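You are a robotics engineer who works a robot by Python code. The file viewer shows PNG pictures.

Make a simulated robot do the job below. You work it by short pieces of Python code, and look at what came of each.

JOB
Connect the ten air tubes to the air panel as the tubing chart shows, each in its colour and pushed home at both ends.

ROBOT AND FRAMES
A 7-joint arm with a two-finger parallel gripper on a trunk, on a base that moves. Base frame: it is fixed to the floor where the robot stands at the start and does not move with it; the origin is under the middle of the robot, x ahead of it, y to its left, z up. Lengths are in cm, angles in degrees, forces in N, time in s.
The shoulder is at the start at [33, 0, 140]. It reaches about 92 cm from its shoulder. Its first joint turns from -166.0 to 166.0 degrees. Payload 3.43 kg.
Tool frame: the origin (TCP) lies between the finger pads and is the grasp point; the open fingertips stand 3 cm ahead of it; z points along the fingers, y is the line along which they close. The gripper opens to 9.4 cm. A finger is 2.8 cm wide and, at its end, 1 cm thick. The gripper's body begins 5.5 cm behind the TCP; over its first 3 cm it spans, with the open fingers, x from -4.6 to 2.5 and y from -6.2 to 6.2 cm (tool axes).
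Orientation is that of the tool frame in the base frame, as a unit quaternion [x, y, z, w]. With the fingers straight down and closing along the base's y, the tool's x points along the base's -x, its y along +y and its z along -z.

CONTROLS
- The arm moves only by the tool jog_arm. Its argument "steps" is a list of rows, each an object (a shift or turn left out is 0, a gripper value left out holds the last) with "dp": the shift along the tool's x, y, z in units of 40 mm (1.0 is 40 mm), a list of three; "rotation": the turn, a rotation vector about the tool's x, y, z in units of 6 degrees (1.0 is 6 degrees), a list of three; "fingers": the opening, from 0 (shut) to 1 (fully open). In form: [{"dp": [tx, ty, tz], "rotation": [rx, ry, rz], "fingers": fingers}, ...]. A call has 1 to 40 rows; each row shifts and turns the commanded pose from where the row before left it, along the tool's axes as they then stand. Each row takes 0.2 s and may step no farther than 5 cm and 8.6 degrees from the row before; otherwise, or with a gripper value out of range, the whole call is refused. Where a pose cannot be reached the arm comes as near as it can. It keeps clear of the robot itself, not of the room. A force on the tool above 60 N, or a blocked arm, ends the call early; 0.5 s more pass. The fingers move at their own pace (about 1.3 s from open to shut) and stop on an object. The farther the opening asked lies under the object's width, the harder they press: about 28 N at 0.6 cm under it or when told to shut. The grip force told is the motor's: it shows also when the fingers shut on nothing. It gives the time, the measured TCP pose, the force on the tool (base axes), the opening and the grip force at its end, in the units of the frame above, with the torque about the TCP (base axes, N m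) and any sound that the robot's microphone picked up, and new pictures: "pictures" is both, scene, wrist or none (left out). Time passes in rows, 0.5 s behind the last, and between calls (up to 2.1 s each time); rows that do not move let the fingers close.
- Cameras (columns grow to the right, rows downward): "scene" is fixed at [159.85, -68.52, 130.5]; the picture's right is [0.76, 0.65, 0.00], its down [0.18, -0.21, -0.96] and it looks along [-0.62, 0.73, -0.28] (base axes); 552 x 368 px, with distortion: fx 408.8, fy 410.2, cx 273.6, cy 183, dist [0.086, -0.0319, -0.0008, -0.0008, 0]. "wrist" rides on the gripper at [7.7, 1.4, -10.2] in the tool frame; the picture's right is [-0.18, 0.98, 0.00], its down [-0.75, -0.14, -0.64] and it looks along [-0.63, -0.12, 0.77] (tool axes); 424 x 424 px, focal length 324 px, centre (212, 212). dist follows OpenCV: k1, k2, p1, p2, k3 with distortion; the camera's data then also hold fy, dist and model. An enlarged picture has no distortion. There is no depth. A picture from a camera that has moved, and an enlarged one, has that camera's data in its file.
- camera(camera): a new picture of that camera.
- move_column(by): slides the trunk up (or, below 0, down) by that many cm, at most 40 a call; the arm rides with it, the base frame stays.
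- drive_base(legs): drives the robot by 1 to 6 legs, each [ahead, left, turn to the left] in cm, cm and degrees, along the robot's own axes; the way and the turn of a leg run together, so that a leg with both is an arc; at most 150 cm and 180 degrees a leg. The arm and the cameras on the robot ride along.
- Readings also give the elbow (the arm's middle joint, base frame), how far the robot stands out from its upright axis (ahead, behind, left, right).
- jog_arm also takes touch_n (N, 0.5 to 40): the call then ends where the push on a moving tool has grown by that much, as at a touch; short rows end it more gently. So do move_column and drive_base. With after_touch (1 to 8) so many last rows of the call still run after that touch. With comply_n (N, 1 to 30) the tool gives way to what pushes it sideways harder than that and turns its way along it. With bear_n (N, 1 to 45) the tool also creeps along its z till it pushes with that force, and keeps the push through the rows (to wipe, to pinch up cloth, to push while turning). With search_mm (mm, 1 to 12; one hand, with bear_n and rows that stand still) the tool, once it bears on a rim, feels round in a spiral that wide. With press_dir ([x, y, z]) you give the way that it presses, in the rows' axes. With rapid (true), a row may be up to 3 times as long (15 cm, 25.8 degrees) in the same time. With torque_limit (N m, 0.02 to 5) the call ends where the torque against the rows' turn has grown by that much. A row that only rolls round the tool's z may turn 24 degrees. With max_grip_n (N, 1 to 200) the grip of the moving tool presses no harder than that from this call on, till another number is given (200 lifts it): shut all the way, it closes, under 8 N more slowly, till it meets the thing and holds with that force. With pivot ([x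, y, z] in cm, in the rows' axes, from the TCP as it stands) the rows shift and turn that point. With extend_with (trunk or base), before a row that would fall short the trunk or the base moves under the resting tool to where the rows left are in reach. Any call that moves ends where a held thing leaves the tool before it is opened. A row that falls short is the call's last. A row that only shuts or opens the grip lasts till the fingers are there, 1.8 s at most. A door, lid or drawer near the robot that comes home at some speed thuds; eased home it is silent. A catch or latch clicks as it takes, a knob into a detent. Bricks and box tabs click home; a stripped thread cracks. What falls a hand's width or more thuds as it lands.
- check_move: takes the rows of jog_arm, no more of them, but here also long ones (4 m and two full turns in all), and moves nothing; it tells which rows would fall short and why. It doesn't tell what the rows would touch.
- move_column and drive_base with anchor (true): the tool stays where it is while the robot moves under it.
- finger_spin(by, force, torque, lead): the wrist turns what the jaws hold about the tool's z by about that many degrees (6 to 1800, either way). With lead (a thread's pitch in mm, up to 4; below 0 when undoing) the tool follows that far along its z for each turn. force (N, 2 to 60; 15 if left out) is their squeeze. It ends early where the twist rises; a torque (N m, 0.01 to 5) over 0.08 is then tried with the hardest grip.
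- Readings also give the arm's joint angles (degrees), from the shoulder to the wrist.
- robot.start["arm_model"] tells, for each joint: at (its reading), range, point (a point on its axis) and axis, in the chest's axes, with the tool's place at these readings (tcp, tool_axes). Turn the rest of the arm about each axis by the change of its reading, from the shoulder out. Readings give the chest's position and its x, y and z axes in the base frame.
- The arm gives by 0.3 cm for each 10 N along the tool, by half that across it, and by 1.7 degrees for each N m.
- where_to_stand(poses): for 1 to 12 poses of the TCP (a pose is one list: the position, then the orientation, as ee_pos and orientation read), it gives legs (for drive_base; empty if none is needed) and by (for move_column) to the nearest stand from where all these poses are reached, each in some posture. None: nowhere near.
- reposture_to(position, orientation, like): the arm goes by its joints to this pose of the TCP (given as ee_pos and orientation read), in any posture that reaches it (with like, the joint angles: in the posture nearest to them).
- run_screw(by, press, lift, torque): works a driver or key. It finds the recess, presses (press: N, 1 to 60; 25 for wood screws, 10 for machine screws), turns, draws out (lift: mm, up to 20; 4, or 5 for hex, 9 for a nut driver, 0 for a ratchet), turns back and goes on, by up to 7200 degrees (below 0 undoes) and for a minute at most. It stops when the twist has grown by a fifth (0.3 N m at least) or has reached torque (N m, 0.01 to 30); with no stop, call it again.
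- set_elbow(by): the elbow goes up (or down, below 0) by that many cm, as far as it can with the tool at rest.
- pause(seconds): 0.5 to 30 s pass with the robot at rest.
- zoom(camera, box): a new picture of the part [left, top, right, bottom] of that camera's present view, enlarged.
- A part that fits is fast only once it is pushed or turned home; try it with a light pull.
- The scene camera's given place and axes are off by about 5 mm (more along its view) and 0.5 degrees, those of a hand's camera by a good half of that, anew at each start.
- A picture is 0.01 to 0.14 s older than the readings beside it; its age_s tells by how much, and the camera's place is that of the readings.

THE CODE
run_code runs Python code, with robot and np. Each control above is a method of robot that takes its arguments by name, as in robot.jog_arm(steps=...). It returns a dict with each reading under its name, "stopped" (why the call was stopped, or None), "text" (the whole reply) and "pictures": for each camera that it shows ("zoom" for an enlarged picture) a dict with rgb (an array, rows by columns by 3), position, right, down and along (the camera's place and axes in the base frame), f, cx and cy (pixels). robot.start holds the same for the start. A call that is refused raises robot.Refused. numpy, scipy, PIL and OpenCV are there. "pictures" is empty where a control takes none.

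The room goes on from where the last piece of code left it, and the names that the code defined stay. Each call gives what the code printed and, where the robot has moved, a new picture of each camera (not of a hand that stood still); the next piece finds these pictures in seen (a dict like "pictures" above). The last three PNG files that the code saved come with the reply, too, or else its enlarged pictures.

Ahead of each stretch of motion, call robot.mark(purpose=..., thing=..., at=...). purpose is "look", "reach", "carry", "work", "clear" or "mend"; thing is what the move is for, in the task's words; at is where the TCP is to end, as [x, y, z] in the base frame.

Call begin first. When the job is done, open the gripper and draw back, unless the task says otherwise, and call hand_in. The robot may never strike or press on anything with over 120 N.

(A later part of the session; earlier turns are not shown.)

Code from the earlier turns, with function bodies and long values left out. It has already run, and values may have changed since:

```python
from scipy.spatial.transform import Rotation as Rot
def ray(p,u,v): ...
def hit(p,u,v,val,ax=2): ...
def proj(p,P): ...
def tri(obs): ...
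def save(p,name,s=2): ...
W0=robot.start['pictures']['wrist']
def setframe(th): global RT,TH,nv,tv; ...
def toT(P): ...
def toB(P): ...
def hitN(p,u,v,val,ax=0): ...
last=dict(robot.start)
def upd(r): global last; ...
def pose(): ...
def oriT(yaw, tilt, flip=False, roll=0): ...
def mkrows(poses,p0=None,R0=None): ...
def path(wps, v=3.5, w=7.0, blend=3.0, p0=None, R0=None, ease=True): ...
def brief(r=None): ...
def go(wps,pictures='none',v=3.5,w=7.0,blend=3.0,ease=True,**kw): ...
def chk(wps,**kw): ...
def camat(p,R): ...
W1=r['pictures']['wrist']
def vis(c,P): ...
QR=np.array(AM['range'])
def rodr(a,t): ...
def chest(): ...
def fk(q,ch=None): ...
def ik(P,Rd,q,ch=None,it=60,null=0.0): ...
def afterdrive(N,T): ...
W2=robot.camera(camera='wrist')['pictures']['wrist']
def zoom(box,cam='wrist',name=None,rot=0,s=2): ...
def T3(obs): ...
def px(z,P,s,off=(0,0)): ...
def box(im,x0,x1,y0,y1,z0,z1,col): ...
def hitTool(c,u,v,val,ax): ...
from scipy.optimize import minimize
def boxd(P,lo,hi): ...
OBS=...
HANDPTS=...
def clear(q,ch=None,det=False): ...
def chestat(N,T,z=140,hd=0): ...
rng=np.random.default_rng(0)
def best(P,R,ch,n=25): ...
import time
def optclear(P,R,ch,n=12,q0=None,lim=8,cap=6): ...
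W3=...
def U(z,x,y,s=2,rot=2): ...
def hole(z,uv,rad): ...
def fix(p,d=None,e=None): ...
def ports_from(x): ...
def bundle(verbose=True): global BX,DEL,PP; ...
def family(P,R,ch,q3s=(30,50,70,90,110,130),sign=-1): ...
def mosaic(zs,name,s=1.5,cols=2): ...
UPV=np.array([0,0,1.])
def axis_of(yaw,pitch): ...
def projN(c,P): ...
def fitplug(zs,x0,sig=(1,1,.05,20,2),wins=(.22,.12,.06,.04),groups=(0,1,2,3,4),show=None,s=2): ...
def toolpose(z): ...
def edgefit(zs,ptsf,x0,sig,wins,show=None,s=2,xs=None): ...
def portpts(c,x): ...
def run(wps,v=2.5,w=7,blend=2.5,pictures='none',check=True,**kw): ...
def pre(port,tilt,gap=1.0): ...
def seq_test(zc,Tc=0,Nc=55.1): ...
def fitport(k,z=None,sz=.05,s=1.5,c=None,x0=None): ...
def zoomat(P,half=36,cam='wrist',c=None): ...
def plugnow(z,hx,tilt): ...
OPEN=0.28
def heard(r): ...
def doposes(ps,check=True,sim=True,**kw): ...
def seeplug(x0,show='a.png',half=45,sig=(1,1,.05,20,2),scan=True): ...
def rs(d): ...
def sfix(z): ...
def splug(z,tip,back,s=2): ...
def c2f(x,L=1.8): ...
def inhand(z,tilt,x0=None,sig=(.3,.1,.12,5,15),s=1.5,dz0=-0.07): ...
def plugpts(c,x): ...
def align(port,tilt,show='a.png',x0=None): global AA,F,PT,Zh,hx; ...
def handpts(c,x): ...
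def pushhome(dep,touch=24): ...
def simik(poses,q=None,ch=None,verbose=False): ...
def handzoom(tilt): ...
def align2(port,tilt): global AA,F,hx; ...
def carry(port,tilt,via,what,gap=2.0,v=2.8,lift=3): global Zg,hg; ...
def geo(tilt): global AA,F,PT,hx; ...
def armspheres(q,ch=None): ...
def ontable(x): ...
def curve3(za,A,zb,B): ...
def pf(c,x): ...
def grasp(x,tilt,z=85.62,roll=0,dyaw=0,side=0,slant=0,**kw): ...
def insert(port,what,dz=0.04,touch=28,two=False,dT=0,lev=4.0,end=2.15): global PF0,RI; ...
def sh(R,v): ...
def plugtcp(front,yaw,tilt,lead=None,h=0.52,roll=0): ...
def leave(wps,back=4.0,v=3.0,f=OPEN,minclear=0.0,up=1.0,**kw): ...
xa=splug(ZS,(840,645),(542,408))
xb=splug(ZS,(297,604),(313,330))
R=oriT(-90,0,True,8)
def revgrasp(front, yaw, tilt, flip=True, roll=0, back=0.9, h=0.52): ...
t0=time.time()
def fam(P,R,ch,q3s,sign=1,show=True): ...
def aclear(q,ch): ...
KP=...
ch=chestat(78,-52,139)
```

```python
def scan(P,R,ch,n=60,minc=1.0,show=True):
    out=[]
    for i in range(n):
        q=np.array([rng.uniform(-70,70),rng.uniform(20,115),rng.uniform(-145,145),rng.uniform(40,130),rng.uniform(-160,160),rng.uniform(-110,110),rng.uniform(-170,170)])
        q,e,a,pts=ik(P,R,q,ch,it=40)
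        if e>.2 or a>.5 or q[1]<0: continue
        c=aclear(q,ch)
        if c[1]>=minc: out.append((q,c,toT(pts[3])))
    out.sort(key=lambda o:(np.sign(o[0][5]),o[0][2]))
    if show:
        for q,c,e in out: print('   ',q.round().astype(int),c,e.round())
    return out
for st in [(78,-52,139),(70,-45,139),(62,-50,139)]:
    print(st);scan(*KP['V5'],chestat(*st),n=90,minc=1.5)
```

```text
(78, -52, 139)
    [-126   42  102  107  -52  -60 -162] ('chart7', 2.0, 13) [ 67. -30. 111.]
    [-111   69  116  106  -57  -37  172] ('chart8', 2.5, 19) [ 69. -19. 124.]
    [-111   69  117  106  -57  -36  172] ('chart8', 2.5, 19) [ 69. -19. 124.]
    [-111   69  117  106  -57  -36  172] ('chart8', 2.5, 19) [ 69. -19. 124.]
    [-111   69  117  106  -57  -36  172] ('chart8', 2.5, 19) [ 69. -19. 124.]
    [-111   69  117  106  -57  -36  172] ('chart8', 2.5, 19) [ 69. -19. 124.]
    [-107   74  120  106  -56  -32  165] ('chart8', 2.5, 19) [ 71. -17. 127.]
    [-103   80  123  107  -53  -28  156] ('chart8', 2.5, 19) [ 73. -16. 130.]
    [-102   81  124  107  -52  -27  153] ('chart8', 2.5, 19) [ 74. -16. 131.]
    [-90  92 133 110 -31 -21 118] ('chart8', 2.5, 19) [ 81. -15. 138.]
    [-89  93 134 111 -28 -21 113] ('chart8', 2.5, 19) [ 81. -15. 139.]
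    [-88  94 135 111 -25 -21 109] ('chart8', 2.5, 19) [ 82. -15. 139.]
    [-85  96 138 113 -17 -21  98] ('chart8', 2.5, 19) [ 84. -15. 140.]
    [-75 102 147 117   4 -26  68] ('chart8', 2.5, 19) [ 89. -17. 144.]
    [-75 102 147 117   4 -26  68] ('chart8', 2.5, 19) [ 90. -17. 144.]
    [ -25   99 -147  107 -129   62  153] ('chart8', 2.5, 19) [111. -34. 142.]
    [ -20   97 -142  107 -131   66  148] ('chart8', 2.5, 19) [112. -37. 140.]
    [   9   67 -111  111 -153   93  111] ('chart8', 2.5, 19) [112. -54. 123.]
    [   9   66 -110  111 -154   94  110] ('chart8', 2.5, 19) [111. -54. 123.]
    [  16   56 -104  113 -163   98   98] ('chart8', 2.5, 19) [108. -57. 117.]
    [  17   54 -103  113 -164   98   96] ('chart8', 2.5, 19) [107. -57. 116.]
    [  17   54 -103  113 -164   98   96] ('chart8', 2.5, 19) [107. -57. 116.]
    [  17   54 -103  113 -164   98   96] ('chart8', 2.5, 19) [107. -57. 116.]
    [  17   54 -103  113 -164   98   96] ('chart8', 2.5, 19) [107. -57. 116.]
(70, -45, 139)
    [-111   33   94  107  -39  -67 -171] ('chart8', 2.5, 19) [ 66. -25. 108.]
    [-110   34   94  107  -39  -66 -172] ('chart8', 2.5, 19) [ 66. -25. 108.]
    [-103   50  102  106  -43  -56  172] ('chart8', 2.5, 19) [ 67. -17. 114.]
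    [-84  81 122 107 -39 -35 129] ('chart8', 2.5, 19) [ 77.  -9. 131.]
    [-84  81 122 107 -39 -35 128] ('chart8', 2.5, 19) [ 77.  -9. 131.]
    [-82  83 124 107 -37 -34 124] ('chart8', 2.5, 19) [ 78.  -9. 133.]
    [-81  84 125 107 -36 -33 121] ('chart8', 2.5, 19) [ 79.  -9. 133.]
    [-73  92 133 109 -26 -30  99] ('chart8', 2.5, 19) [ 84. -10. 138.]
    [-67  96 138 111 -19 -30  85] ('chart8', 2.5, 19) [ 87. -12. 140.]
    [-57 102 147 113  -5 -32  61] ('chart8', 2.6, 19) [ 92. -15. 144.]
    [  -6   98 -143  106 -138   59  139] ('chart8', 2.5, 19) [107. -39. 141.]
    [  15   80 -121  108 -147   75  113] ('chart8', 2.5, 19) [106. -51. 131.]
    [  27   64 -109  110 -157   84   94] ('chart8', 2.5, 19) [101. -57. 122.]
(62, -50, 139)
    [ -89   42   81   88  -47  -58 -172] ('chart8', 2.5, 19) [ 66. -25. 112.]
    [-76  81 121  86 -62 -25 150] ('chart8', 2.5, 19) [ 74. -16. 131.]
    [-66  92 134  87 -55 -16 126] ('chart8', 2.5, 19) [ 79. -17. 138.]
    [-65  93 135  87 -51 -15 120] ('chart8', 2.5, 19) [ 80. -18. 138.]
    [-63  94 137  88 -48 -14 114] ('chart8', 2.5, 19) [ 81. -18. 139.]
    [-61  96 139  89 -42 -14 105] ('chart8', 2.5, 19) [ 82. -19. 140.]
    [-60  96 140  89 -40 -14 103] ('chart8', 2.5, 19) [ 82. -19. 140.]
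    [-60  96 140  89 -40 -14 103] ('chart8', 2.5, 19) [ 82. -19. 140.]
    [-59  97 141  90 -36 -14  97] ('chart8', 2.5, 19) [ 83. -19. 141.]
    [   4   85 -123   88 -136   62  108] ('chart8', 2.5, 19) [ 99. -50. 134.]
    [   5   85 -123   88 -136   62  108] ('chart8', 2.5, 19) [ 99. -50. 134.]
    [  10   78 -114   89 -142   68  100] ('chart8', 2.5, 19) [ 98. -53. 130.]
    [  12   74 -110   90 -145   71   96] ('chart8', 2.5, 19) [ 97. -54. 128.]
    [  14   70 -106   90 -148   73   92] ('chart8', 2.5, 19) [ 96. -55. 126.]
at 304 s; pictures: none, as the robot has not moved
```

```python
cp,cR=chest();ch0=(cp+UPV*8.5,cR)
P1=toB([91,4,122]);R1=oriT(0,12,True)
q1,e,a,pts=ik(P1,R1,last['joint angles'],ch0);print(q1.round(),e,a)
P2=toB([86,14,121]);R2=oriT(-25,12,True)
o=fam(P2,R2,ch0,(-90,-100,-110,-120,-130,-140))
q2=o[2][0]
for t in np.linspace(0,1,11):
    p,R,pts,axs=fk(q1+(q2-q1)*t,ch0);print(round(t,1),toT(p).round(),toT(R[:,2]).round(1),'elbow',toT(pts[3]).round(),'wrist',toT(pts[5]).round())
zz=zoom([150,0,330,120],'scene','a.png')
print(robot.start.keys())
```

```text
[-60.  88.  87. 141. 100.  92. -81.] 0.004593988828102923 0.010782004551423141
    [ 42  97 -90 123 -96  90 107] ('chart8', 30.0, 5) elbow [ 80. -17. 144.] 
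    [  40  111 -100  123  -89   74  108] ('cyl', 35.9, 22) elbow [ 79. -15. 153.] 
    [  37  124 -110  124  -83   60  106] ('cyl', 35.9, 22) elbow [ 77. -11. 159.] 
    [  32  133 -120  124  -76   49  104] ('cyl', 35.9, 22) elbow [ 76.  -8. 163.] LIMIT
    [  26  140 -130  124  -70   40  100] ('cyl', 35.9, 22) elbow [ 74.  -4. 166.] LIMIT
    [  20  144 -140  125  -64   33   95] ('cyl', 35.9, 22) elbow [ 73.  -1. 168.] LIMIT
0.0 [ 91.   4. 122.] [ 0.2 -0.  -1. ] elbow [ 72.  35. 139.] wrist [ 87.   4. 142.]
0.1 [ 89.  -6. 133.] [ 0.2 -0.3 -0.9] elbow [ 76.  31. 142.] wrist [ 85.  -1. 152.]
0.2 [ 81. -14. 144.] [ 0.1 -0.5 -0.9] elbow [ 80.  26. 146.] wrist [ 80.  -4. 162.]
0.3 [ 69. -17. 153.] [-0.2 -0.6 -0.8] elbow [ 82.  22. 149.] wrist [ 73.  -4. 169.]
0.4 [ 55. -12. 160.] [-0.5 -0.6 -0.7] elbow [ 83.  17. 151.] wrist [ 65.  -0. 174.]
0.5 [ 45.  -1. 162.] [-0.7 -0.4 -0.6] elbow [ 84.  12. 153.] wrist [ 59.   7. 175.]
0.6 [ 42.  14. 159.] [-0.7 -0.1 -0.7] elbow [ 84.   8. 155.] wrist [ 57.  15. 173.]
0.7 [ 47.  27. 151.] [-0.6  0.2 -0.8] elbow [ 83.   3. 156.] wrist [ 59.  23. 168.]
0.8 [ 60.  33. 141.] [-0.3  0.3 -0.9] elbow [ 82.  -2. 157.] wrist [ 66.  27. 160.]
0.9 [ 74.  29. 130.] [-0.   0.2 -1. ] elbow [ 80.  -7. 158.] wrist [ 75.  25. 150.]
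1.0 [ 86.  14. 121.] [ 0.2 -0.1 -1. ] elbow [ 77. -11. 159.] wrist [ 82.  16. 141.]
dict_keys(['stopped', 'text', 'time_s', 'ee_pos', 'orientation', 'contact_force', 'moment', 'grip_width', 'finger_force', 'joint angles', 'elbow', 'trunk travel left (down, up)', 'robot x, y, heading', 'stands out', 'chest position', 'chest axes', 'pictures', 'arm_model'])
at 304 s; pictures: a.png
```

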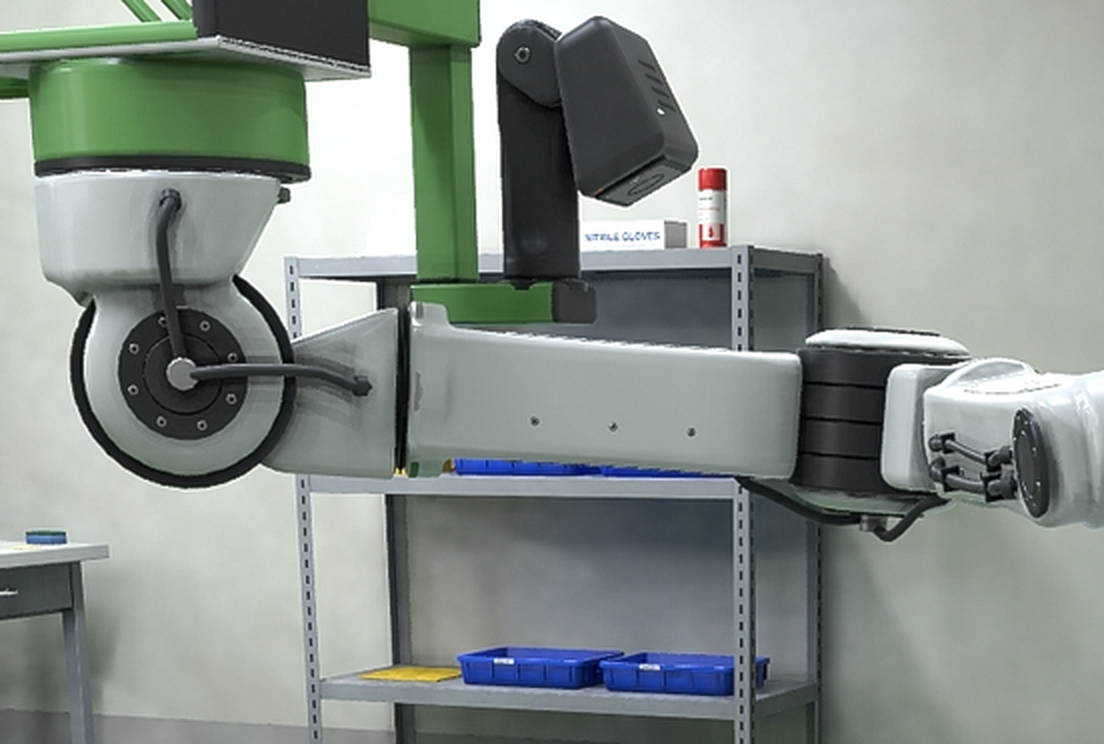

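```python
KP['C']=plugtcp([xb[0],xb[1],85.62],xb[3]+8,12,roll=-4)
print(toT(KP['C'][1].apply([0,0,-20.5])))
for st in [(72,-55,139),(74,-48,137)]:
    ch=chestat(*st);print('=====',st)
    for k in ('A','C','E','G'):
        print(k);fam(*KP[k],ch,(-100,-115,-130,-145))
```

```text
[-0.8   4.41 20.  ]
===== (72, -55, 139)
A
    [  67    9 -100  111  177  106   70] ('chartg3', -7.1, 10) elbow [ 77. -58. 102.] LIMIT
    [  85    5 -115  112  173  105   65] ('chartg3', -6.6, 11) elbow [ 75. -56. 102.] LIMIT
    [ 102    3 -130  112  171  105   63] ('chartg3', -6.6, 11) elbow [ 75. -55. 102.] LIMIT
    [ 117    3 -145  112  170  105   62] ('chartg3', -6.7, 11) elbow [ 74. -55. 102.] LIMIT
C
    [  33   41 -100  102 -146  104  133] ('chart8', -5.4, 5) elbow [ 94. -65. 110.] 
    [  20   62 -115   99 -125   85  152] ('chart8', 2.0, 19) elbow [103. -63. 120.] 
    [   7   78 -130   97 -110   66  162] ('chart8', 2.0, 19) elbow [108. -56. 129.] 
    [  -6   89 -145   96  -98   48  168] ('chart8', 2.0, 19) elbow [109. -49. 135.] 
E
G
    [  34   57 -100   46  -68   49  -84] ('chart8', 2.9, 5) elbow [100. -69. 118.] 
    [  32   63 -115   48  -50   42  -88] ('chart8', 5.8, 5) elbow [101. -69. 121.] 
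    [  30   69 -130   52  -29   35  -96] ('chart8', 9.1, 5) elbow [103. -69. 124.] 
    [  26   76 -145   58   -1   29 -110] ('table', 10.3, 22) elbow [105. -68. 127.] 
===== (74, -48, 137)
A
    [  83   21 -115  120 -173  107   74] ('chartg3', -7.4, 10) elbow [ 79. -59. 102.] LIMIT
    [ 105   14 -130  122  180  107   63] ('chartg3', -7.4, 11) elbow [ 75. -55. 100.] LIMIT
    [ 124   11 -145  123  176  107   58] ('chartg3', -7.2, 11) elbow [ 73. -53. 100.] LIMIT
C
    [  39   56 -115  112 -134   95  144] ('chart8', 1.0, 5) elbow [ 99. -64. 115.] 
    [  21   78 -130  110 -118   71  163] ('chart8', 2.0, 19) elbow [109. -58. 127.] 
    [   4   91 -145  109 -109   51  174] ('chart8', 2.0, 19) elbow [111. -48. 135.] LIMIT
E
    [  15   60 -100   37  -61   51  -86] ('gus03', 3.3, 22) elbow [106. -53. 118.] 
    [  15   65 -115   39  -44   45  -89] ('gus03', 3.3, 22) elbow [107. -53. 120.] 
    [  13   70 -130   43  -24   40  -95] ('gus03', 3.3, 22) elbow [108. -53. 122.] 
    [  10   76 -145   49    0   35 -105] ('gus03', 3.3, 22) elbow [109. -52. 125.] 
G
    [  45   58 -100   55  -73   54  -84] ('chart8', 1.0, 5) elbow [ 98. -67. 117.] 
    [  44   65 -115   56  -55   45  -88] ('chart8', 4.6, 5) elbow [100. -68. 120.] 
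    [  41   72 -130   60  -33   37  -96] ('chart8', 8.6, 5) elbow [102. -68. 123.] 
    [  35   80 -145   66   -5   31 -112] ('table', 10.3, 22) elbow [104. -67. 127.]
at 304 s; pictures: none, as the robot has not moved
```

```python
mosaic([W0,W1,W2,W3],'a.png',1,2) if False else None
ims=[np.array(w['rgb']) for w in (W0,W1,W2,W3)]
save(np.vstack([np.hstack(ims[:2]),np.hstack(ims[2:])]),'a.png',1)
S=robot.camera(camera='scene')['pictures']['scene']
for uv in [(5,367),(150,367),(300,367),(430,367),(505,367)]:
    print(uv,toT(hit(sfix(S),*uv,85)).round(1))
```

```text
(5, 367) [ 71.9 -78.3  85. ]
(150, 367) [ 92.9 -70.4  85. ]
(300, 367) [114.7 -61.6  85. ]
(430, 367) [133.3 -53.6  85. ]
(505, 367) [143.8 -48.8  85. ]
at 304 s; pictures: a.png
```

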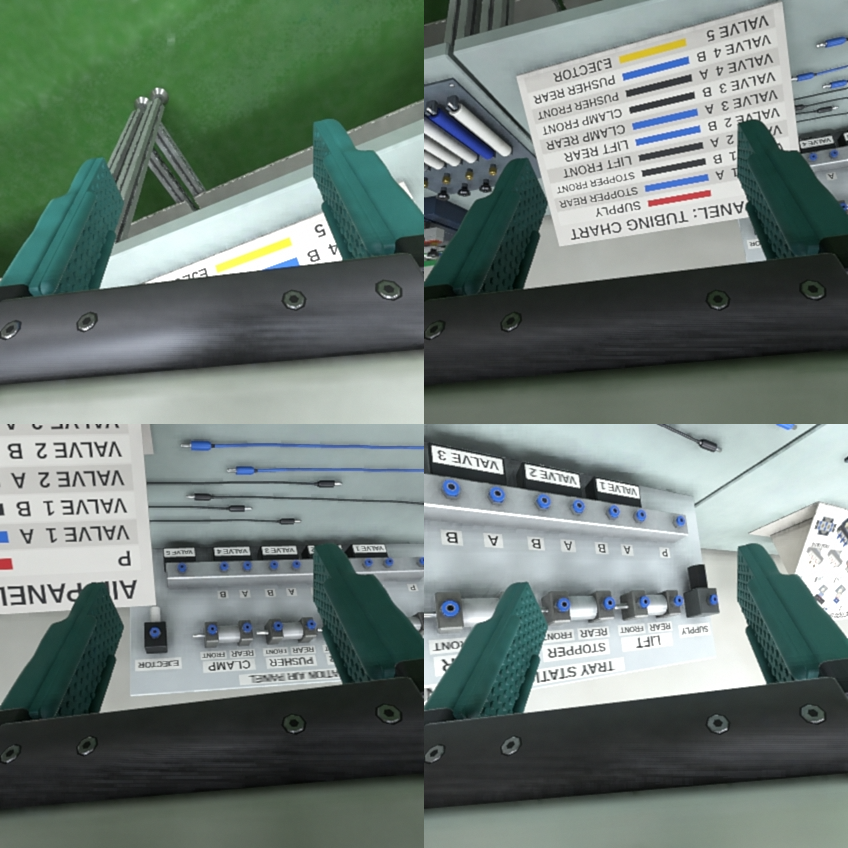

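```python
save(W1['rgb'],'a.png',2);save(W0['rgb'],'b.png',2)
print(toT(np.array(W0['position'])),toT(np.array(W1['position'])))
for uv in [(37,45),(50,80),(30,85),(85,150),(120,200),(80,240)]:
    print(uv,toT(hit(fix(W1),*uv,85)).round(1))
for uv in [(160,92),(142,102)]: print('foot',toT(hit(fix(W0),*uv,0)).round(1))
for uv in [(158,140),(200,205)]: print('bar',[toT(hit(fix(W0),*uv,zz)).round(1) for zz in(15,25,35,45,55)])
```

```text
[ 49.59 -38.56 115.17] [ 40.36 -46.01 126.81]
(37, 45) [ 71.4 -75.4  85. ]
(50, 80) [ 78.  -78.3  85. ]
(30, 85) [ 78.  -82.1  85. ]
(85, 150) [ 99.4 -85.3  85. ]
(120, 200) [130.  -92.1  85. ]
(80, 240) [ 164.  -128.5   85. ]
foot [ 76.8 -73.6   0. ]
foot [ 76.8 -81.3   0. ]
bar [array([ 86.5, -78.6,  15. ]), array([ 82.8, -74.6,  25. ]), array([ 79.1, -70.6,  35. ]), array([ 75.4, -66.6,  45. ]), array([ 71.6, -62.5,  55. ])]
bar [array([117.8, -79.7,  15. ]), array([110.9, -75.6,  25. ]), array([104.1, -71.5,  35. ]), array([ 97.3, -67.3,  45. ]), array([ 90.4, -63.2,  55. ])]
at 304 s; pictures: a.png, b.png
```

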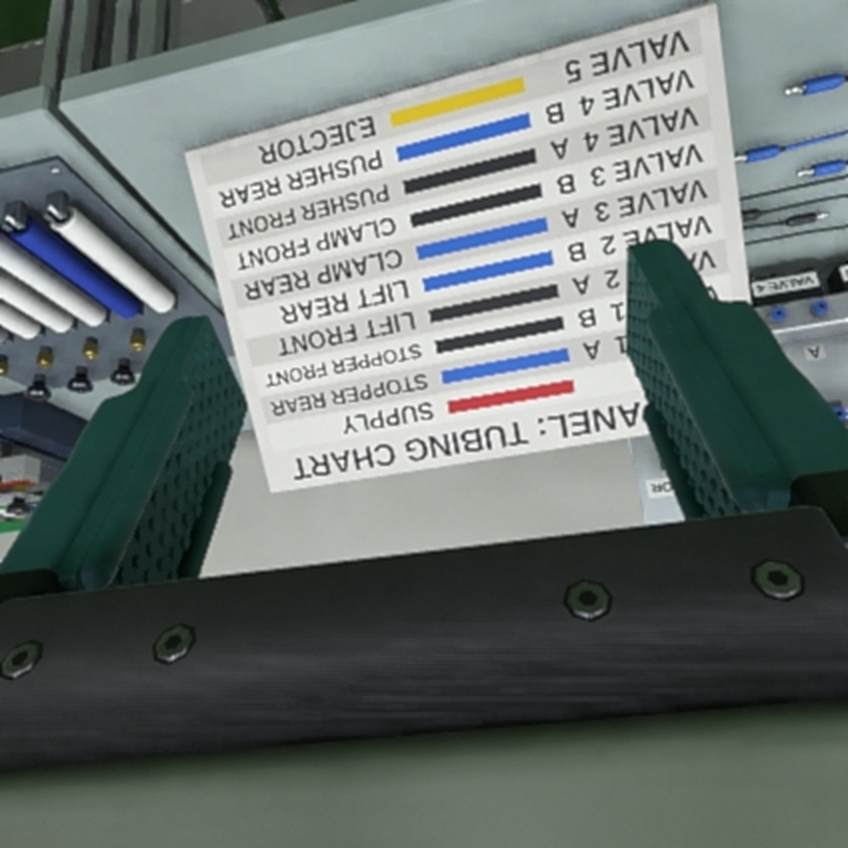

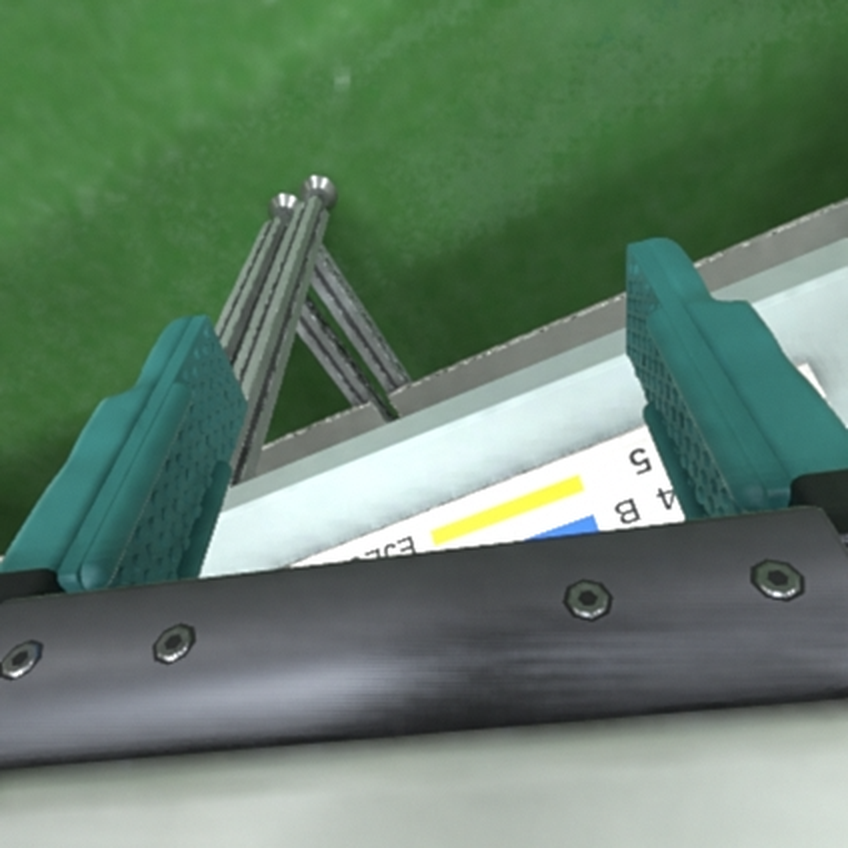

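```python
OBS['neigh']=([76,-140,85],[125,-82,97])
chS=chestat(75,-48,138.5)
def W(N,T,z,yaw,tilt=12,roll=0): return (toB([N,T,z]),oriT(yaw,tilt,True,roll),None)
def WP(N,T,z,yaw,tilt=12,roll=0): return (*plugtcp([N,T,z],yaw,tilt,roll=roll),None)
def up_(G,h): return (G[0]+UPV*h,G[1],None)
def simseq(segs,q,ch,P,R):
    for nm,wps in segs:
        ps=path(wps,v=3,blend=2.5,p0=P,R0=R);Q=[];worst=('',99,0);err=0;hw=('',99)
        for i,(p,Rr,f) in enumerate(ps):
            q,e,a,pts=ik(p,Rr,q,ch,it=25);Q.append(q);err=max(err,e,a);c=aclear(q,ch)
            if c[1]<worst[1]: worst=(*c,i,len(ps))
            H=np.array([toT(p+Rr.apply(h)) for h in np.vstack([HANDPTS,[[1.4,0,3],[-1.4,0,3]]])])
            for k,(lo,hi) in OBS.items():
                if k=='table': continue
                d=boxd(H,lo,hi).min()
                if d<hw[1]: hw=(k,round(float(d),1),i)
        Q=np.array(Q);print(nm,'arm',worst,'hand',hw,'err',round(err,1),'q',q.round().astype(int),'el',toT(pts[3]).round(),'\n      min',Q.min(0).round().astype(int),'max',Q.max(0).round().astype(int))
        P,R=wps[-1][:2]
    return q
K=lambda k:(*KP[k],None)
segs=[('toA',[W(107,-37.5,106,-33),up_(KP['A'],8),K('A')]),
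('PF',[up_(KP['A'],3),WP(106,-34,98,-28),WP(104,-23,108.5,-12),WP(105,-11,108.5,0),WP(109,-7.7,106.5,0),K('PF')]),
('toC',[W(110,-8,114,0),W(105,-25,113,-30),W(103,-35,104,-55,12,-4),up_(KP['C'],6),K('C')]),
('CF',[up_(KP['C'],3),WP(104,-35,98,-45),WP(104,-26,107,-15),WP(108,-20,106.5,0),K('CF')])]
P0,R0_,_=W(111,-38.8,121,-25)
for q,c in fam(P0,R0_,chS,(-80,-90,-100,-110),show=False):
    print('== start',q.round());qq=simseq(segs,q,chS,P0,R0_)
```

```text
== start [  41.   85.  -80.  124. -100.  104.  105.]
toA arm ('chart8', 2.4, 19, 11, 14) hand ('chartg1', 2.5, 13) err 0.0 q [  41   59 -119  113 -141   86  122] el [100. -66. 118.] 
      min [  41   59 -119  113 -141   86  106] max [  42   84  -81  127 -102  104  123]
PF arm ('chart8', 2.3, 19, 0, 19) hand ('cyl', 0.2, 18) err 0.0 q [  -6   74  -85   85 -118   94   89] el [110. -41. 129.] 
      min [  -6   60 -118   85 -140   87   89] max [  42   74  -85  125 -116  106  122]
toC arm ('chart8', 0.1, 5, 19, 20) hand ('chartg1', 0.3, 17) err 0.0 q [  42   53 -116  111 -138   96  142] el [ 99. -65. 115.] 
      min [  -6   53 -116   86 -138   95   89] max [  42   77  -82  123 -114  112  144]
CF arm ('chart8', 0.5, 5, 0, 15) hand ('chartg1', 0.3, 0) err 0.0 q [  14   74  -89  105 -117   94   89] el [111. -53. 128.] 
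      min [  13   54 -115  105 -137   94   89] max [  42   74  -89  126 -117  106  143]
== start [ 42. 100. -90. 123. -93.  88. 107.]
toA arm ('chart8', 2.4, 19, 11, 14) hand ('chartg1', 2.5, 13) err 0.0 q [  31   69 -125  112 -134   76  134] el [106. -63. 123.] 
      min [  31   69 -125  112 -134   76  108] max [ 42  99 -91 126 -95  88 135]
PF arm ('chart8', 2.3, 19, 0, 19) hand ('cyl', 0.2, 18) err 0.0 q [  -7   84  -96   84 -107   83   93] el [111. -40. 134.] 
      min [  -7   70 -124   84 -133   77   93] max [  32   86  -96  124 -107   91  134]
toC arm ('chart8', 2.0, 19, 17, 20) hand ('chartg1', 0.3, 17) err 0.0 q [  30   66 -123  110 -128   83  155] el [105. -62. 122.] 
      min [  -6   66 -123   85 -128   83   93] max [  31   88  -94  122 -104   95  156]
CF arm ('chart8', 2.0, 19, 0, 15) hand ('chartg1', 0.3, 0) err 0.0 q [  12   87 -101  104 -107   81   95] el [112. -52. 136.] 
      min [  10   67 -122  104 -127   81   95] max [  30   88 -101  125 -107   90  155]
== start [  41.  114. -100.  123.  -86.   72.  107.]
toA arm ('chart8', 2.4, 19, 11, 14) hand ('chartg1', 2.5, 13) err 0.0 q [  22   78 -132  111 -129   67  144] el [109. -59. 129.] 
      min [  22   78 -132  111 -129   67  109] max [  40  113 -101  126  -88   72  145]
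PF arm ('chart8', 2.3, 19, 0, 19) hand ('cyl', 0.2, 18) err 0.0 q [  -9   93 -108   84  -97   74   95] el [111. -39. 139.] 
      min [ -10   80 -132   84 -128   67   95] max [  22   99 -106  123  -97   77  144]
toC arm ('chart8', 2.0, 19, 17, 20) hand ('chartg1', 0.3, 17) err 0.0 q [  19   77 -132  109 -120   70  165] el [109. -57. 128.] 
      min [  -9   77 -132   85 -120   70   95] max [  21  101 -105  122  -94   79  165]
CF arm ('chart8', 2.0, 19, 0, 15) hand ('chartg1', 0.3, 0) err 0.0 q [   7   99 -112  103  -99   67   98] el [112. -49. 143.] 
      min [   6   78 -131  103 -119   67   98] max [  20  101 -112  124  -99   74  165]
== start [  37.  126. -110.  124.  -80.   58.  105.]
toA arm ('chart8', 2.4, 19, 11, 14) hand ('chartg1', 2.5, 13) err 0.0 q [  14   84 -138  111 -126   59  152] el [111. -55. 132.] 
      min [  14   84 -138  111 -126   58  108] max [  37  124 -110  126  -82   61  152]
PF arm ('chart8', 2.3, 19, 0, 19) hand ('cyl', 0.2, 18) err 0.0 q [ -11   99 -116   83  -90   66   95] el [110. -37. 143.] 
      min [ -13   86 -138   83 -125   60   95] max [  14  108 -115  123  -90   67  152]
toC arm ('chart8', 2.0, 19, 17, 20) hand ('chartg1', 0.3, 17) err 0.0 q [  11   84 -139  108 -115   60  171] el [111. -52. 132.] 
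      min [ -11   84 -139   85 -115   60   96] max [  14  111 -113  122  -87   69  171]
CF arm ('chart8', 2.0, 19, 0, 15) hand ('chartg1', 0.3, 0) err 0.0 q [   3  107 -122  103  -92   57   99] el [111. -47. 148.] 
      min [   1   85 -138  103 -114   57   99] max [  11  111 -121  124  -92   62  171]
at 304 s; pictures: none, as the robot has not moved
```

```python
ZB=zoom([150,140,290,280],'scene','a.png')
robot.mark(purpose='clear',thing='blue air tube at PR',at=toB([91,5,121.5]).tolist())
r=leave([(toB([100,1,114.5]),oriT(0,12,True),OPEN),(toB([91,5,114]),oriT(-5,12,True),OPEN)],back=4,up=1,v=3.2,minclear=1)
if r and not r['stopped']:
    r=upd(robot.move_column(by=138.5-last['chest position'][2]));brief(r);print(last['chest position'])
```

```text
worst ('hand-panel', 8.6, 0, 9) err 0.01 qend [-62.  88.  86. 141.  99.  91. -74.] qmin [-62.  88.  86. 100.  99.  87. -75.] qmax [-37.  90.  87. 141. 101.  91. -64.] elbow [ 71.  36. 130.]
stopped stopped in row 8: the arm was blocked (arm near the robot's body); the commanded pose is now the measured one | T [106.22  -0.14 114.06] | F [0.62 0.64 0.3 ] | grip 2.61 0.1 | q [-41.5, 90.6, 87.0, 109.6, 100.0, 87.9, -68.3] | t 306.4
at 306 s; pictures: scene, wrist, a.png
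```

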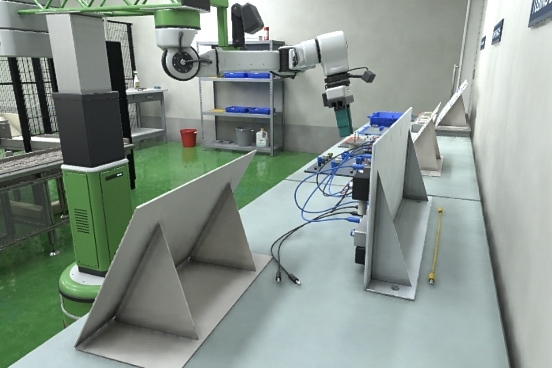

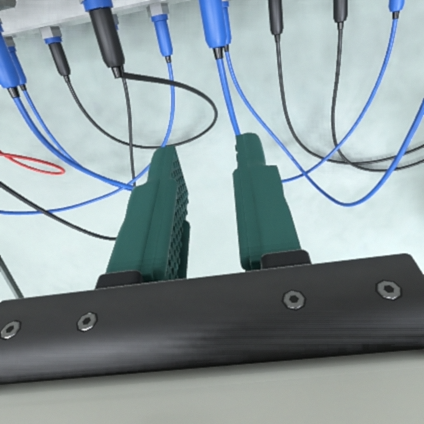

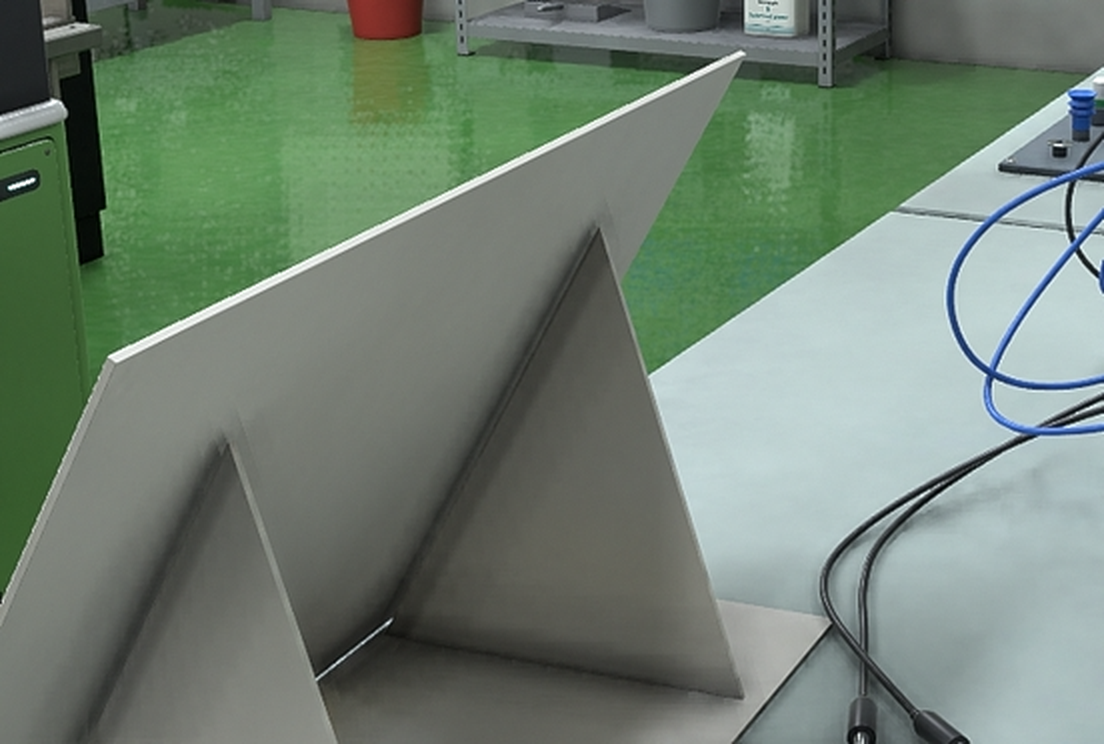

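```python
robot.mark(purpose='clear',thing='blue air tube at PR',at=toB([92,3,118.5]).tolist())
r=upd(robot.move_column(by=140-last['chest position'][2]));brief(r);print(last['chest position'])
ps=path([(toB([100,1,119.5]),oriT(0,14,True),None),(toB([92,3,118.5]),oriT(-5,16,True),None)],v=3)
r=doposes(ps)
```

```text
stopped None | T [106.32  -0.19 123.47] | F [ 0.36 -0.53  0.3 ] | grip 2.61 0.1 | q [-41.5, 91.0, 86.8, 109.5, 99.5, 87.9, -68.2] | t 308.1
[46.33, 19.55, 139.82]
worst ('hand-panel', 18.0, 0, 8) err 0.01 qend [-59.  86.  95. 141. 112.  86. -78.] qmin [-59.  86.  87. 112. 101.  86. -78.] qmax [-43.  90.  95. 141. 112.  88. -69.] elbow [ 72.  35. 137.]
stopped stopped in row 3: the arm was blocked (arm near the robot's body); the commanded pose is now the measured one | T [105.24   0.12 122.72] | F [0.44 0.39 0.2 ] | grip 2.61 0.1 | q [-42.8, 90.5, 87.6, 112.1, 100.3, 87.6, -69.6] | t 309.1
at 309 s; pictures: scene, wrist
```

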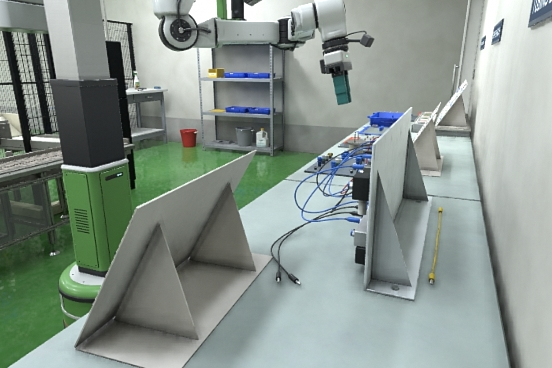

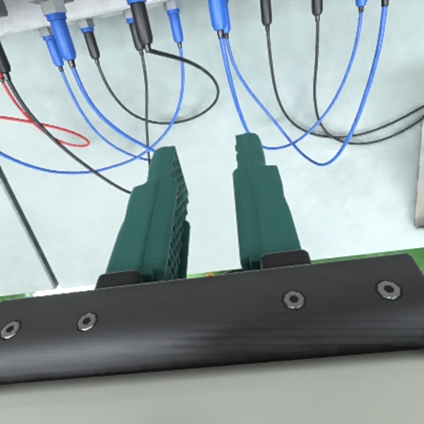

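```python
r=upd(robot.set_elbow(by=-10));brief(r);print(toT(np.array(last['elbow'])))
if not r['stopped']:
    ps=path([(toB([93,3,121]),oriT(-8,22,True),None)],v=3)
    r=doposes(ps)
```

```text
stopped None | T [105.24  -0.07 122.86] | F [-0.47 -0.17 -0.5 ] | grip 2.61 0.0 | q [-39.3, 74.5, 74.1, 111.6, 111.2, 105.0, -64.9] | t 310.3
[ 80.37  24.71 130.9 ]
worst ('hand-panel', 18.8, 0, 7) err 0.01 qend [-58.  66.  82. 143. 121. 105. -66.] qmin [-58.  66.  75. 114. 112. 105. -67.] qmax [-41.  74.  82. 143. 121. 105. -65.] elbow [ 71.  32. 125.]
stopped None | T [ 92.88   3.05 121.04] | F [ 0.48 -0.15  0.3 ] | grip 2.61 0.0 | q [-60.2, 76.3, 88.1, 143.0, 118.0, 95.3, -70.6] | t 312.1
at 312 s; pictures: scene, wrist
```

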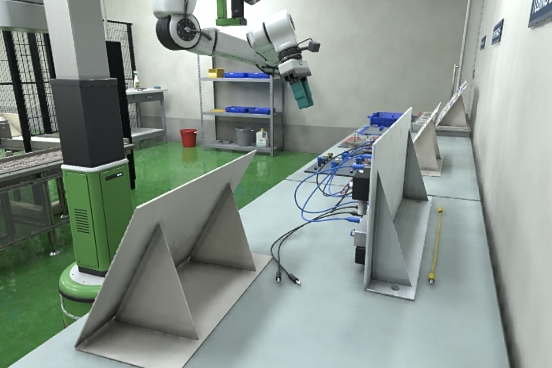

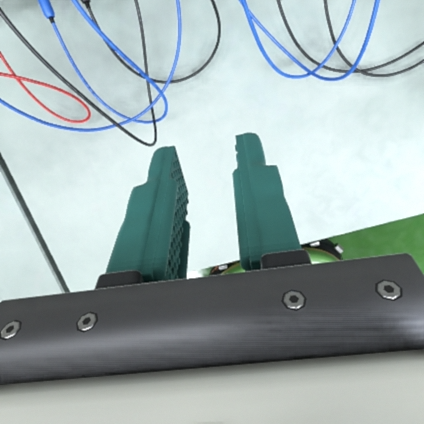

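```python
P2=toB([88,6,121]);R2=oriT(-25,12,True)
o=fam(P2,R2,chest(),(-92,));q2=o[0][0]
robot.mark(purpose='reach',thing='free end of the black air tube from VALVE 4 A',at=KP['A'][0].tolist())
try:
    r=upd(robot.reposture_to(position=P2.tolist(),orientation=R2.as_quat().tolist(),like=q2.round(1).tolist()));brief(r);print(r['text'][:600])
except robot.Refused as e: print('refused',e)
```

```text
[ 55  99 -92 123 -96  84  94] ('chart8', 32.2, 5) elbow [ 74. -23. 146.] 
refused it found no way there; nothing moved
at 312 s; pictures: scene, wrist
```

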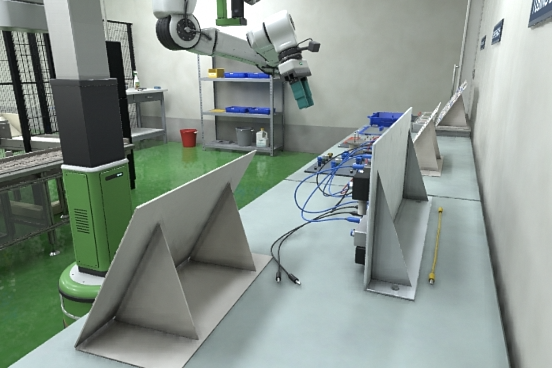

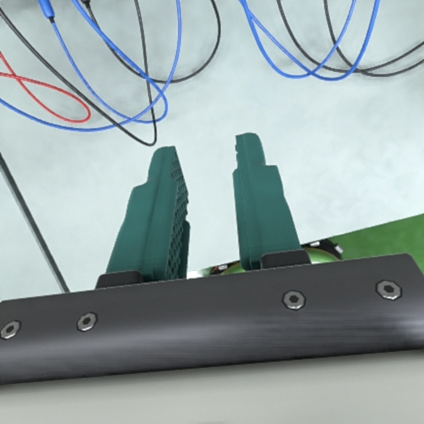

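```python
qs=np.array(last['joint angles']);chn=chest()
EX={'loops':([90,-20,85],[115,36,108]),'head':([60,18,141],[82,38,170]),'boom':([0,-6,149],[64,16,175]),'col':([0,-10,0],[30,20,175])}
ALL=[(np.array(a),np.array(b)) for k,(a,b) in {**OBS,**EX}.items() if not k.startswith('gus') and k not in('neigh','wall')]
LO=np.array([a for a,b in ALL],float);HI=np.array([b for a,b in ALL],float)
HP2=np.vstack([HANDPTS[[0,4,6,10,13,15,17,21]],[[0,0,3]]])
def evalq(q):
    S,p,R=armspheres(q,chn);S=S[2:];H=(RT@(p[:,None]+R@HP2.T)).T
    X=np.vstack([S[:,:3],H]);rr=np.r_[S[:,3],np.zeros(len(H))]
    d=np.linalg.norm(np.maximum(np.maximum(LO[None]-X[:,None],X[:,None]-HI[None]),0),axis=2).min(1)-rr
    return toT(p),R[:,2],d.min()
def segcost(a,b,n=9,show=False):
    E=[evalq(a+(b-a)*t) for t in np.linspace(0,1,n)];P=np.array([e[0] for e in E]);d=P[-1]-P[0]
    t=np.clip((P-P[0])@d/(d@d+1e-9),0,1);dev=np.linalg.norm(P-P[0]-t[:,None]*d,axis=1).max();sink=min(P[0,2],P[-1,2])-P[:,2].min();cl=min(e[2] for e in E[1:])
    L=np.linalg.norm(np.diff(P,axis=0),axis=1).sum()
    if show:
        for e,t in zip(E,np.linspace(0,1,n)): print('  ',e[0].round(),toT(e[1]).round(1),round(e[2],1),'el',toT(fk(a+(b-a)*t,chn)[2][3]).round())
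        print('dev',dev.round(1),'sink',sink.round(1),'L',L.round())
    return L+np.abs(b-a).max()*.25+np.linalg.norm(b-a)*.08+10*max(0,dev-15)+20*max(0,sink-2.5)+20*max(0,5-cl)
def cost(x): return segcost(qs,x)+segcost(x,q2)
best=None;t0=time.time()
for x0 in ([0,30,0,125,0,0,10],[0,40,0,120,30,-30,10],[-20,30,30,120,60,-40,-20],[20,30,-30,120,-40,-40,40]):
    o=minimize(cost,np.array(x0,float),method='Powell',bounds=[(a+6,b-6) for a,b in QR],options=dict(maxfev=700,xtol=1,ftol=1e-3))
    print(o.fun.round(),o.x.round(),round(time.time()-t0))
    if best is None or o.fun<best.fun: best=o
qm=best.x;segcost(qs,qm,show=True);segcost(qm,q2,show=True)
```

```text
372.0 [ 89. -15. -30. 129. -28.  68.  35.] 8
696.0 [-27. -26.  38. 100.  -2.  58.   8.] 10
422.0 [-32.   6. -14.  89. -19. 109.  16.] 12
361.0 [ 92.  10. -23. 118. -40. 108.  38.] 14
   [ 93.   3. 121.] [ 0.4 -0.1 -0.9] -1.1 el [ 71.  34. 131.]
   [ 87. -12. 123.] [ 0.1 -0.3 -0.9] 2.0 el [ 79.  25. 127.]
   [ 77. -22. 127.] [-0.4 -0.4 -0.8] 6.3 el [ 82.  14. 123.]
   [ 65. -26. 131.] [-0.8 -0.3 -0.6] 8.3 el [ 81.   4. 119.]
   [ 57. -24. 136.] [-1.   0.1 -0.3] 9.7 el [ 76.  -5. 115.]
   [ 53. -19. 139.] [-0.9  0.5  0. ] 14.3 el [ 69. -10. 112.]
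   [ 55. -15. 140.] [-0.5  0.8  0.2] 10.5 el [ 61. -11. 108.]
   [ 59. -13. 137.] [-0.1  0.9  0.4] 11.4 el [ 55.  -9. 106.]
   [ 64. -13. 132.] [0.3 0.9 0.4] 14.5 el [ 51.  -5. 104.]
dev 15.0 sink 0.0 L 79.0
   [ 64. -13. 132.] [0.3 0.9 0.4] 14.5 el [ 51.  -5. 104.]
   [ 70. -10. 134.] [0.3 1.  0.1] 14.5 el [ 53. -11. 107.]
   [ 75.  -6. 135.] [ 0.2  1.  -0.1] 12.4 el [ 55. -17. 110.]
   [ 79.  -1. 134.] [ 0.1  0.9 -0.4] 13.1 el [ 58. -21. 115.]
   [ 82.   3. 132.] [ 0.   0.8 -0.6] 11.0 el [ 62. -24. 120.]
   [ 83.   7. 129.] [ 0.   0.6 -0.8] 8.6 el [ 66. -26. 126.]
   [ 85.   8. 126.] [ 0.   0.4 -0.9] 6.1 el [ 69. -26. 132.]
   [ 86.   8. 123.] [ 0.1  0.1 -1. ] 3.4 el [ 72. -25. 139.]
   [ 88.   6. 121.] [ 0.2 -0.1 -1. ] 0.7 el [ 74. -23. 146.]
dev 8.9 sink 0.0 L 41.0
at 312 s; pictures: none, as the robot has not moved
```

```python
EX['head']=([62,22,144],[80,38,170]);EX['boom']=([0,-6,150],[62,16,175])
ALL=[(np.array(a),np.array(b)) for k,(a,b) in {**OBS,**EX}.items() if not k.startswith('gus') and k not in('neigh','wall')]
LO=np.array([a for a,b in ALL],float);HI=np.array([b for a,b in ALL],float)
def cem(f,m,s,it=18,n=40,k=8):
    m=np.array(m,float);C=np.diag(np.array(s,float)**2);bst=(1e9,m)
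    for i in range(it):
        X=rng.multivariate_normal(m,C,n);X=np.clip(X,np.tile(QR[:,0]+6,len(m)//7),np.tile(QR[:,1]-6,len(m)//7));c=np.array([f(x) for x in X]);o=np.argsort(c)[:k]
        if c[o[0]]<bst[0]: bst=(c[o[0]],X[o[0]])
        D=X[o]-m;C=.6*C+.4*(D.T@D/k)+np.eye(len(m))*.3;m=X[o].mean(0)
    return bst
t0=time.time();res=[]
for x0 in ([0,-10,0,125,0,0,10],[0,10,0,120,0,20,10],[0,0,0,125,0,-40,10]):
    b=cem(cost,x0,[25,15,25,12,30,25,10],it=22);res.append(b);print(b[0].round(),b[1].round(),round(time.time()-t0))
qm=min(res,key=lambda b:b[0])[1];segcost(qs,qm,show=True);segcost(qm,q2,show=True)
```

```text
256.0 [ 51.  29. -33.  99. -13. 109.  49.] 9
255.0 [ 52.  30. -37.  92.  -9. 109.  29.] 18
258.0 [ 54.  31. -33. 106. -12. 108.  14.] 28
   [ 93.   3. 121.] [ 0.4 -0.1 -0.9] 3.2 el [ 71.  34. 131.]
   [ 93.  -7. 125.] [ 0.2 -0.3 -0.9] 5.3 el [ 77.  28. 129.]
   [ 89. -16. 130.] [-0.1 -0.5 -0.8] 8.6 el [ 81.  20. 126.]
   [ 84. -21. 135.] [-0.4 -0.6 -0.6] 10.7 el [ 82.  13. 123.]
   [ 79. -23. 140.] [-0.7 -0.6 -0.4] 8.9 el [ 82.   5. 120.]
   [ 76. -22. 144.] [-0.9 -0.3 -0. ] 8.4 el [ 79.  -1. 118.]
   [ 76. -19. 145.] [-1.  -0.   0.3] 10.3 el [ 75.  -6. 115.]
   [ 78. -15. 142.] [-0.8  0.3  0.5] 10.2 el [ 70.  -9. 112.]
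   [ 81. -11. 136.] [-0.6  0.6  0.6] 5.3 el [ 65. -10. 109.]
dev 14.7 sink 0.0 L 60.0
   [ 81. -11. 136.] [-0.6  0.6  0.6] 5.3 el [ 65. -10. 109.]
   [ 83.  -4. 139.] [-0.6  0.7  0.4] 9.6 el [ 67. -14. 113.]
   [ 83.   3. 140.] [-0.6  0.8  0.1] 13.2 el [ 70. -16. 117.]
   [ 83.   9. 138.] [-0.5  0.8 -0.2] 11.6 el [ 72. -19. 121.]
   [ 83.  12. 135.] [-0.4  0.7 -0.5] 9.8 el [ 73. -21. 125.]
   [ 84.  13. 131.] [-0.3  0.6 -0.8] 7.8 el [ 74. -22. 130.]
   [ 85.  13. 127.] [-0.2  0.4 -0.9] 5.8 el [ 74. -23. 135.]
   [ 86.  10. 123.] [ 0.   0.1 -1. ] 3.7 el [ 74. -23. 141.]
   [ 88.   6. 121.] [ 0.2 -0.1 -1. ] 1.7 el [ 74. -23. 146.]
dev 15.0 sink 0.0 L 44.0
at 312 s; pictures: none, as the robot has not moved
```

```python
qm=np.array([52,31,-37,93,-9,106,29.]);segcost(qs,qm,show=True);segcost(qm,q2,show=True)
pm,Rm_,_,_=fk(qm,chn)
try:
    r=upd(robot.reposture_to(position=pm.tolist(),orientation=Rot.from_matrix(Rm_).as_quat().tolist(),like=qm.tolist()));brief(r)
    if not r['stopped'] and np.abs(np.array(last['joint angles'])-qm).max()<25:
        r=upd(robot.reposture_to(position=P2.tolist(),orientation=R2.as_quat().tolist(),like=q2.round(1).tolist()));brief(r)
except robot.Refused as e: print('refused',e)
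```

```text
[ 93.   3. 121.] [ 0.4 -0.1 -0.9] 3.2 el [ 71.  34. 131.]
   [ 93.  -7. 125.] [ 0.2 -0.3 -0.9] 5.2 el [ 77.  28. 129.]
   [ 89. -16. 130.] [-0.1 -0.5 -0.8] 8.5 el [ 81.  20. 126.]
   [ 84. -22. 136.] [-0.4 -0.6 -0.6] 10.6 el [ 82.  13. 124.]
   [ 79. -24. 141.] [-0.7 -0.6 -0.3] 9.1 el [ 82.   5. 121.]
   [ 76. -22. 145.] [-0.9 -0.4 -0. ] 8.5 el [ 79.  -1. 118.]
   [ 76. -19. 146.] [-1.  -0.   0.3] 10.2 el [ 75.  -6. 115.]
   [ 79. -15. 144.] [-0.8  0.3  0.5] 10.7 el [ 70. -10. 112.]
   [ 82. -11. 137.] [-0.5  0.6  0.6] 6.2 el [ 65. -11. 110.]
dev 14.9 sink 0.0 L 61.0
   [ 82. -11. 137.] [-0.5  0.6  0.6] 6.2 el [ 65. -11. 110.]
   [ 83.  -4. 141.] [-0.6  0.7  0.4] 10.3 el [ 68. -14. 113.]
   [ 83.   3. 141.] [-0.6  0.8  0.1] 13.2 el [ 70. -17. 117.]
   [ 83.   9. 139.] [-0.5  0.8 -0.2] 11.5 el [ 72. -19. 121.]
   [ 83.  12. 135.] [-0.4  0.7 -0.5] 9.6 el [ 73. -21. 126.]
   [ 84.  14. 131.] [-0.3  0.6 -0.8] 7.7 el [ 74. -22. 131.]
   [ 85.  13. 127.] [-0.2  0.4 -0.9] 5.7 el [ 74. -23. 136.]
   [ 86.  10. 123.] [ 0.   0.1 -1. ] 3.7 el [ 74. -23. 141.]
   [ 88.   6. 121.] [ 0.2 -0.1 -1. ] 1.7 el [ 74. -23. 146.]
dev 15.2 sink 0.0 L 45.0
refused it found no way there; nothing moved
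at 312 s; pictures: scene, wrist
```

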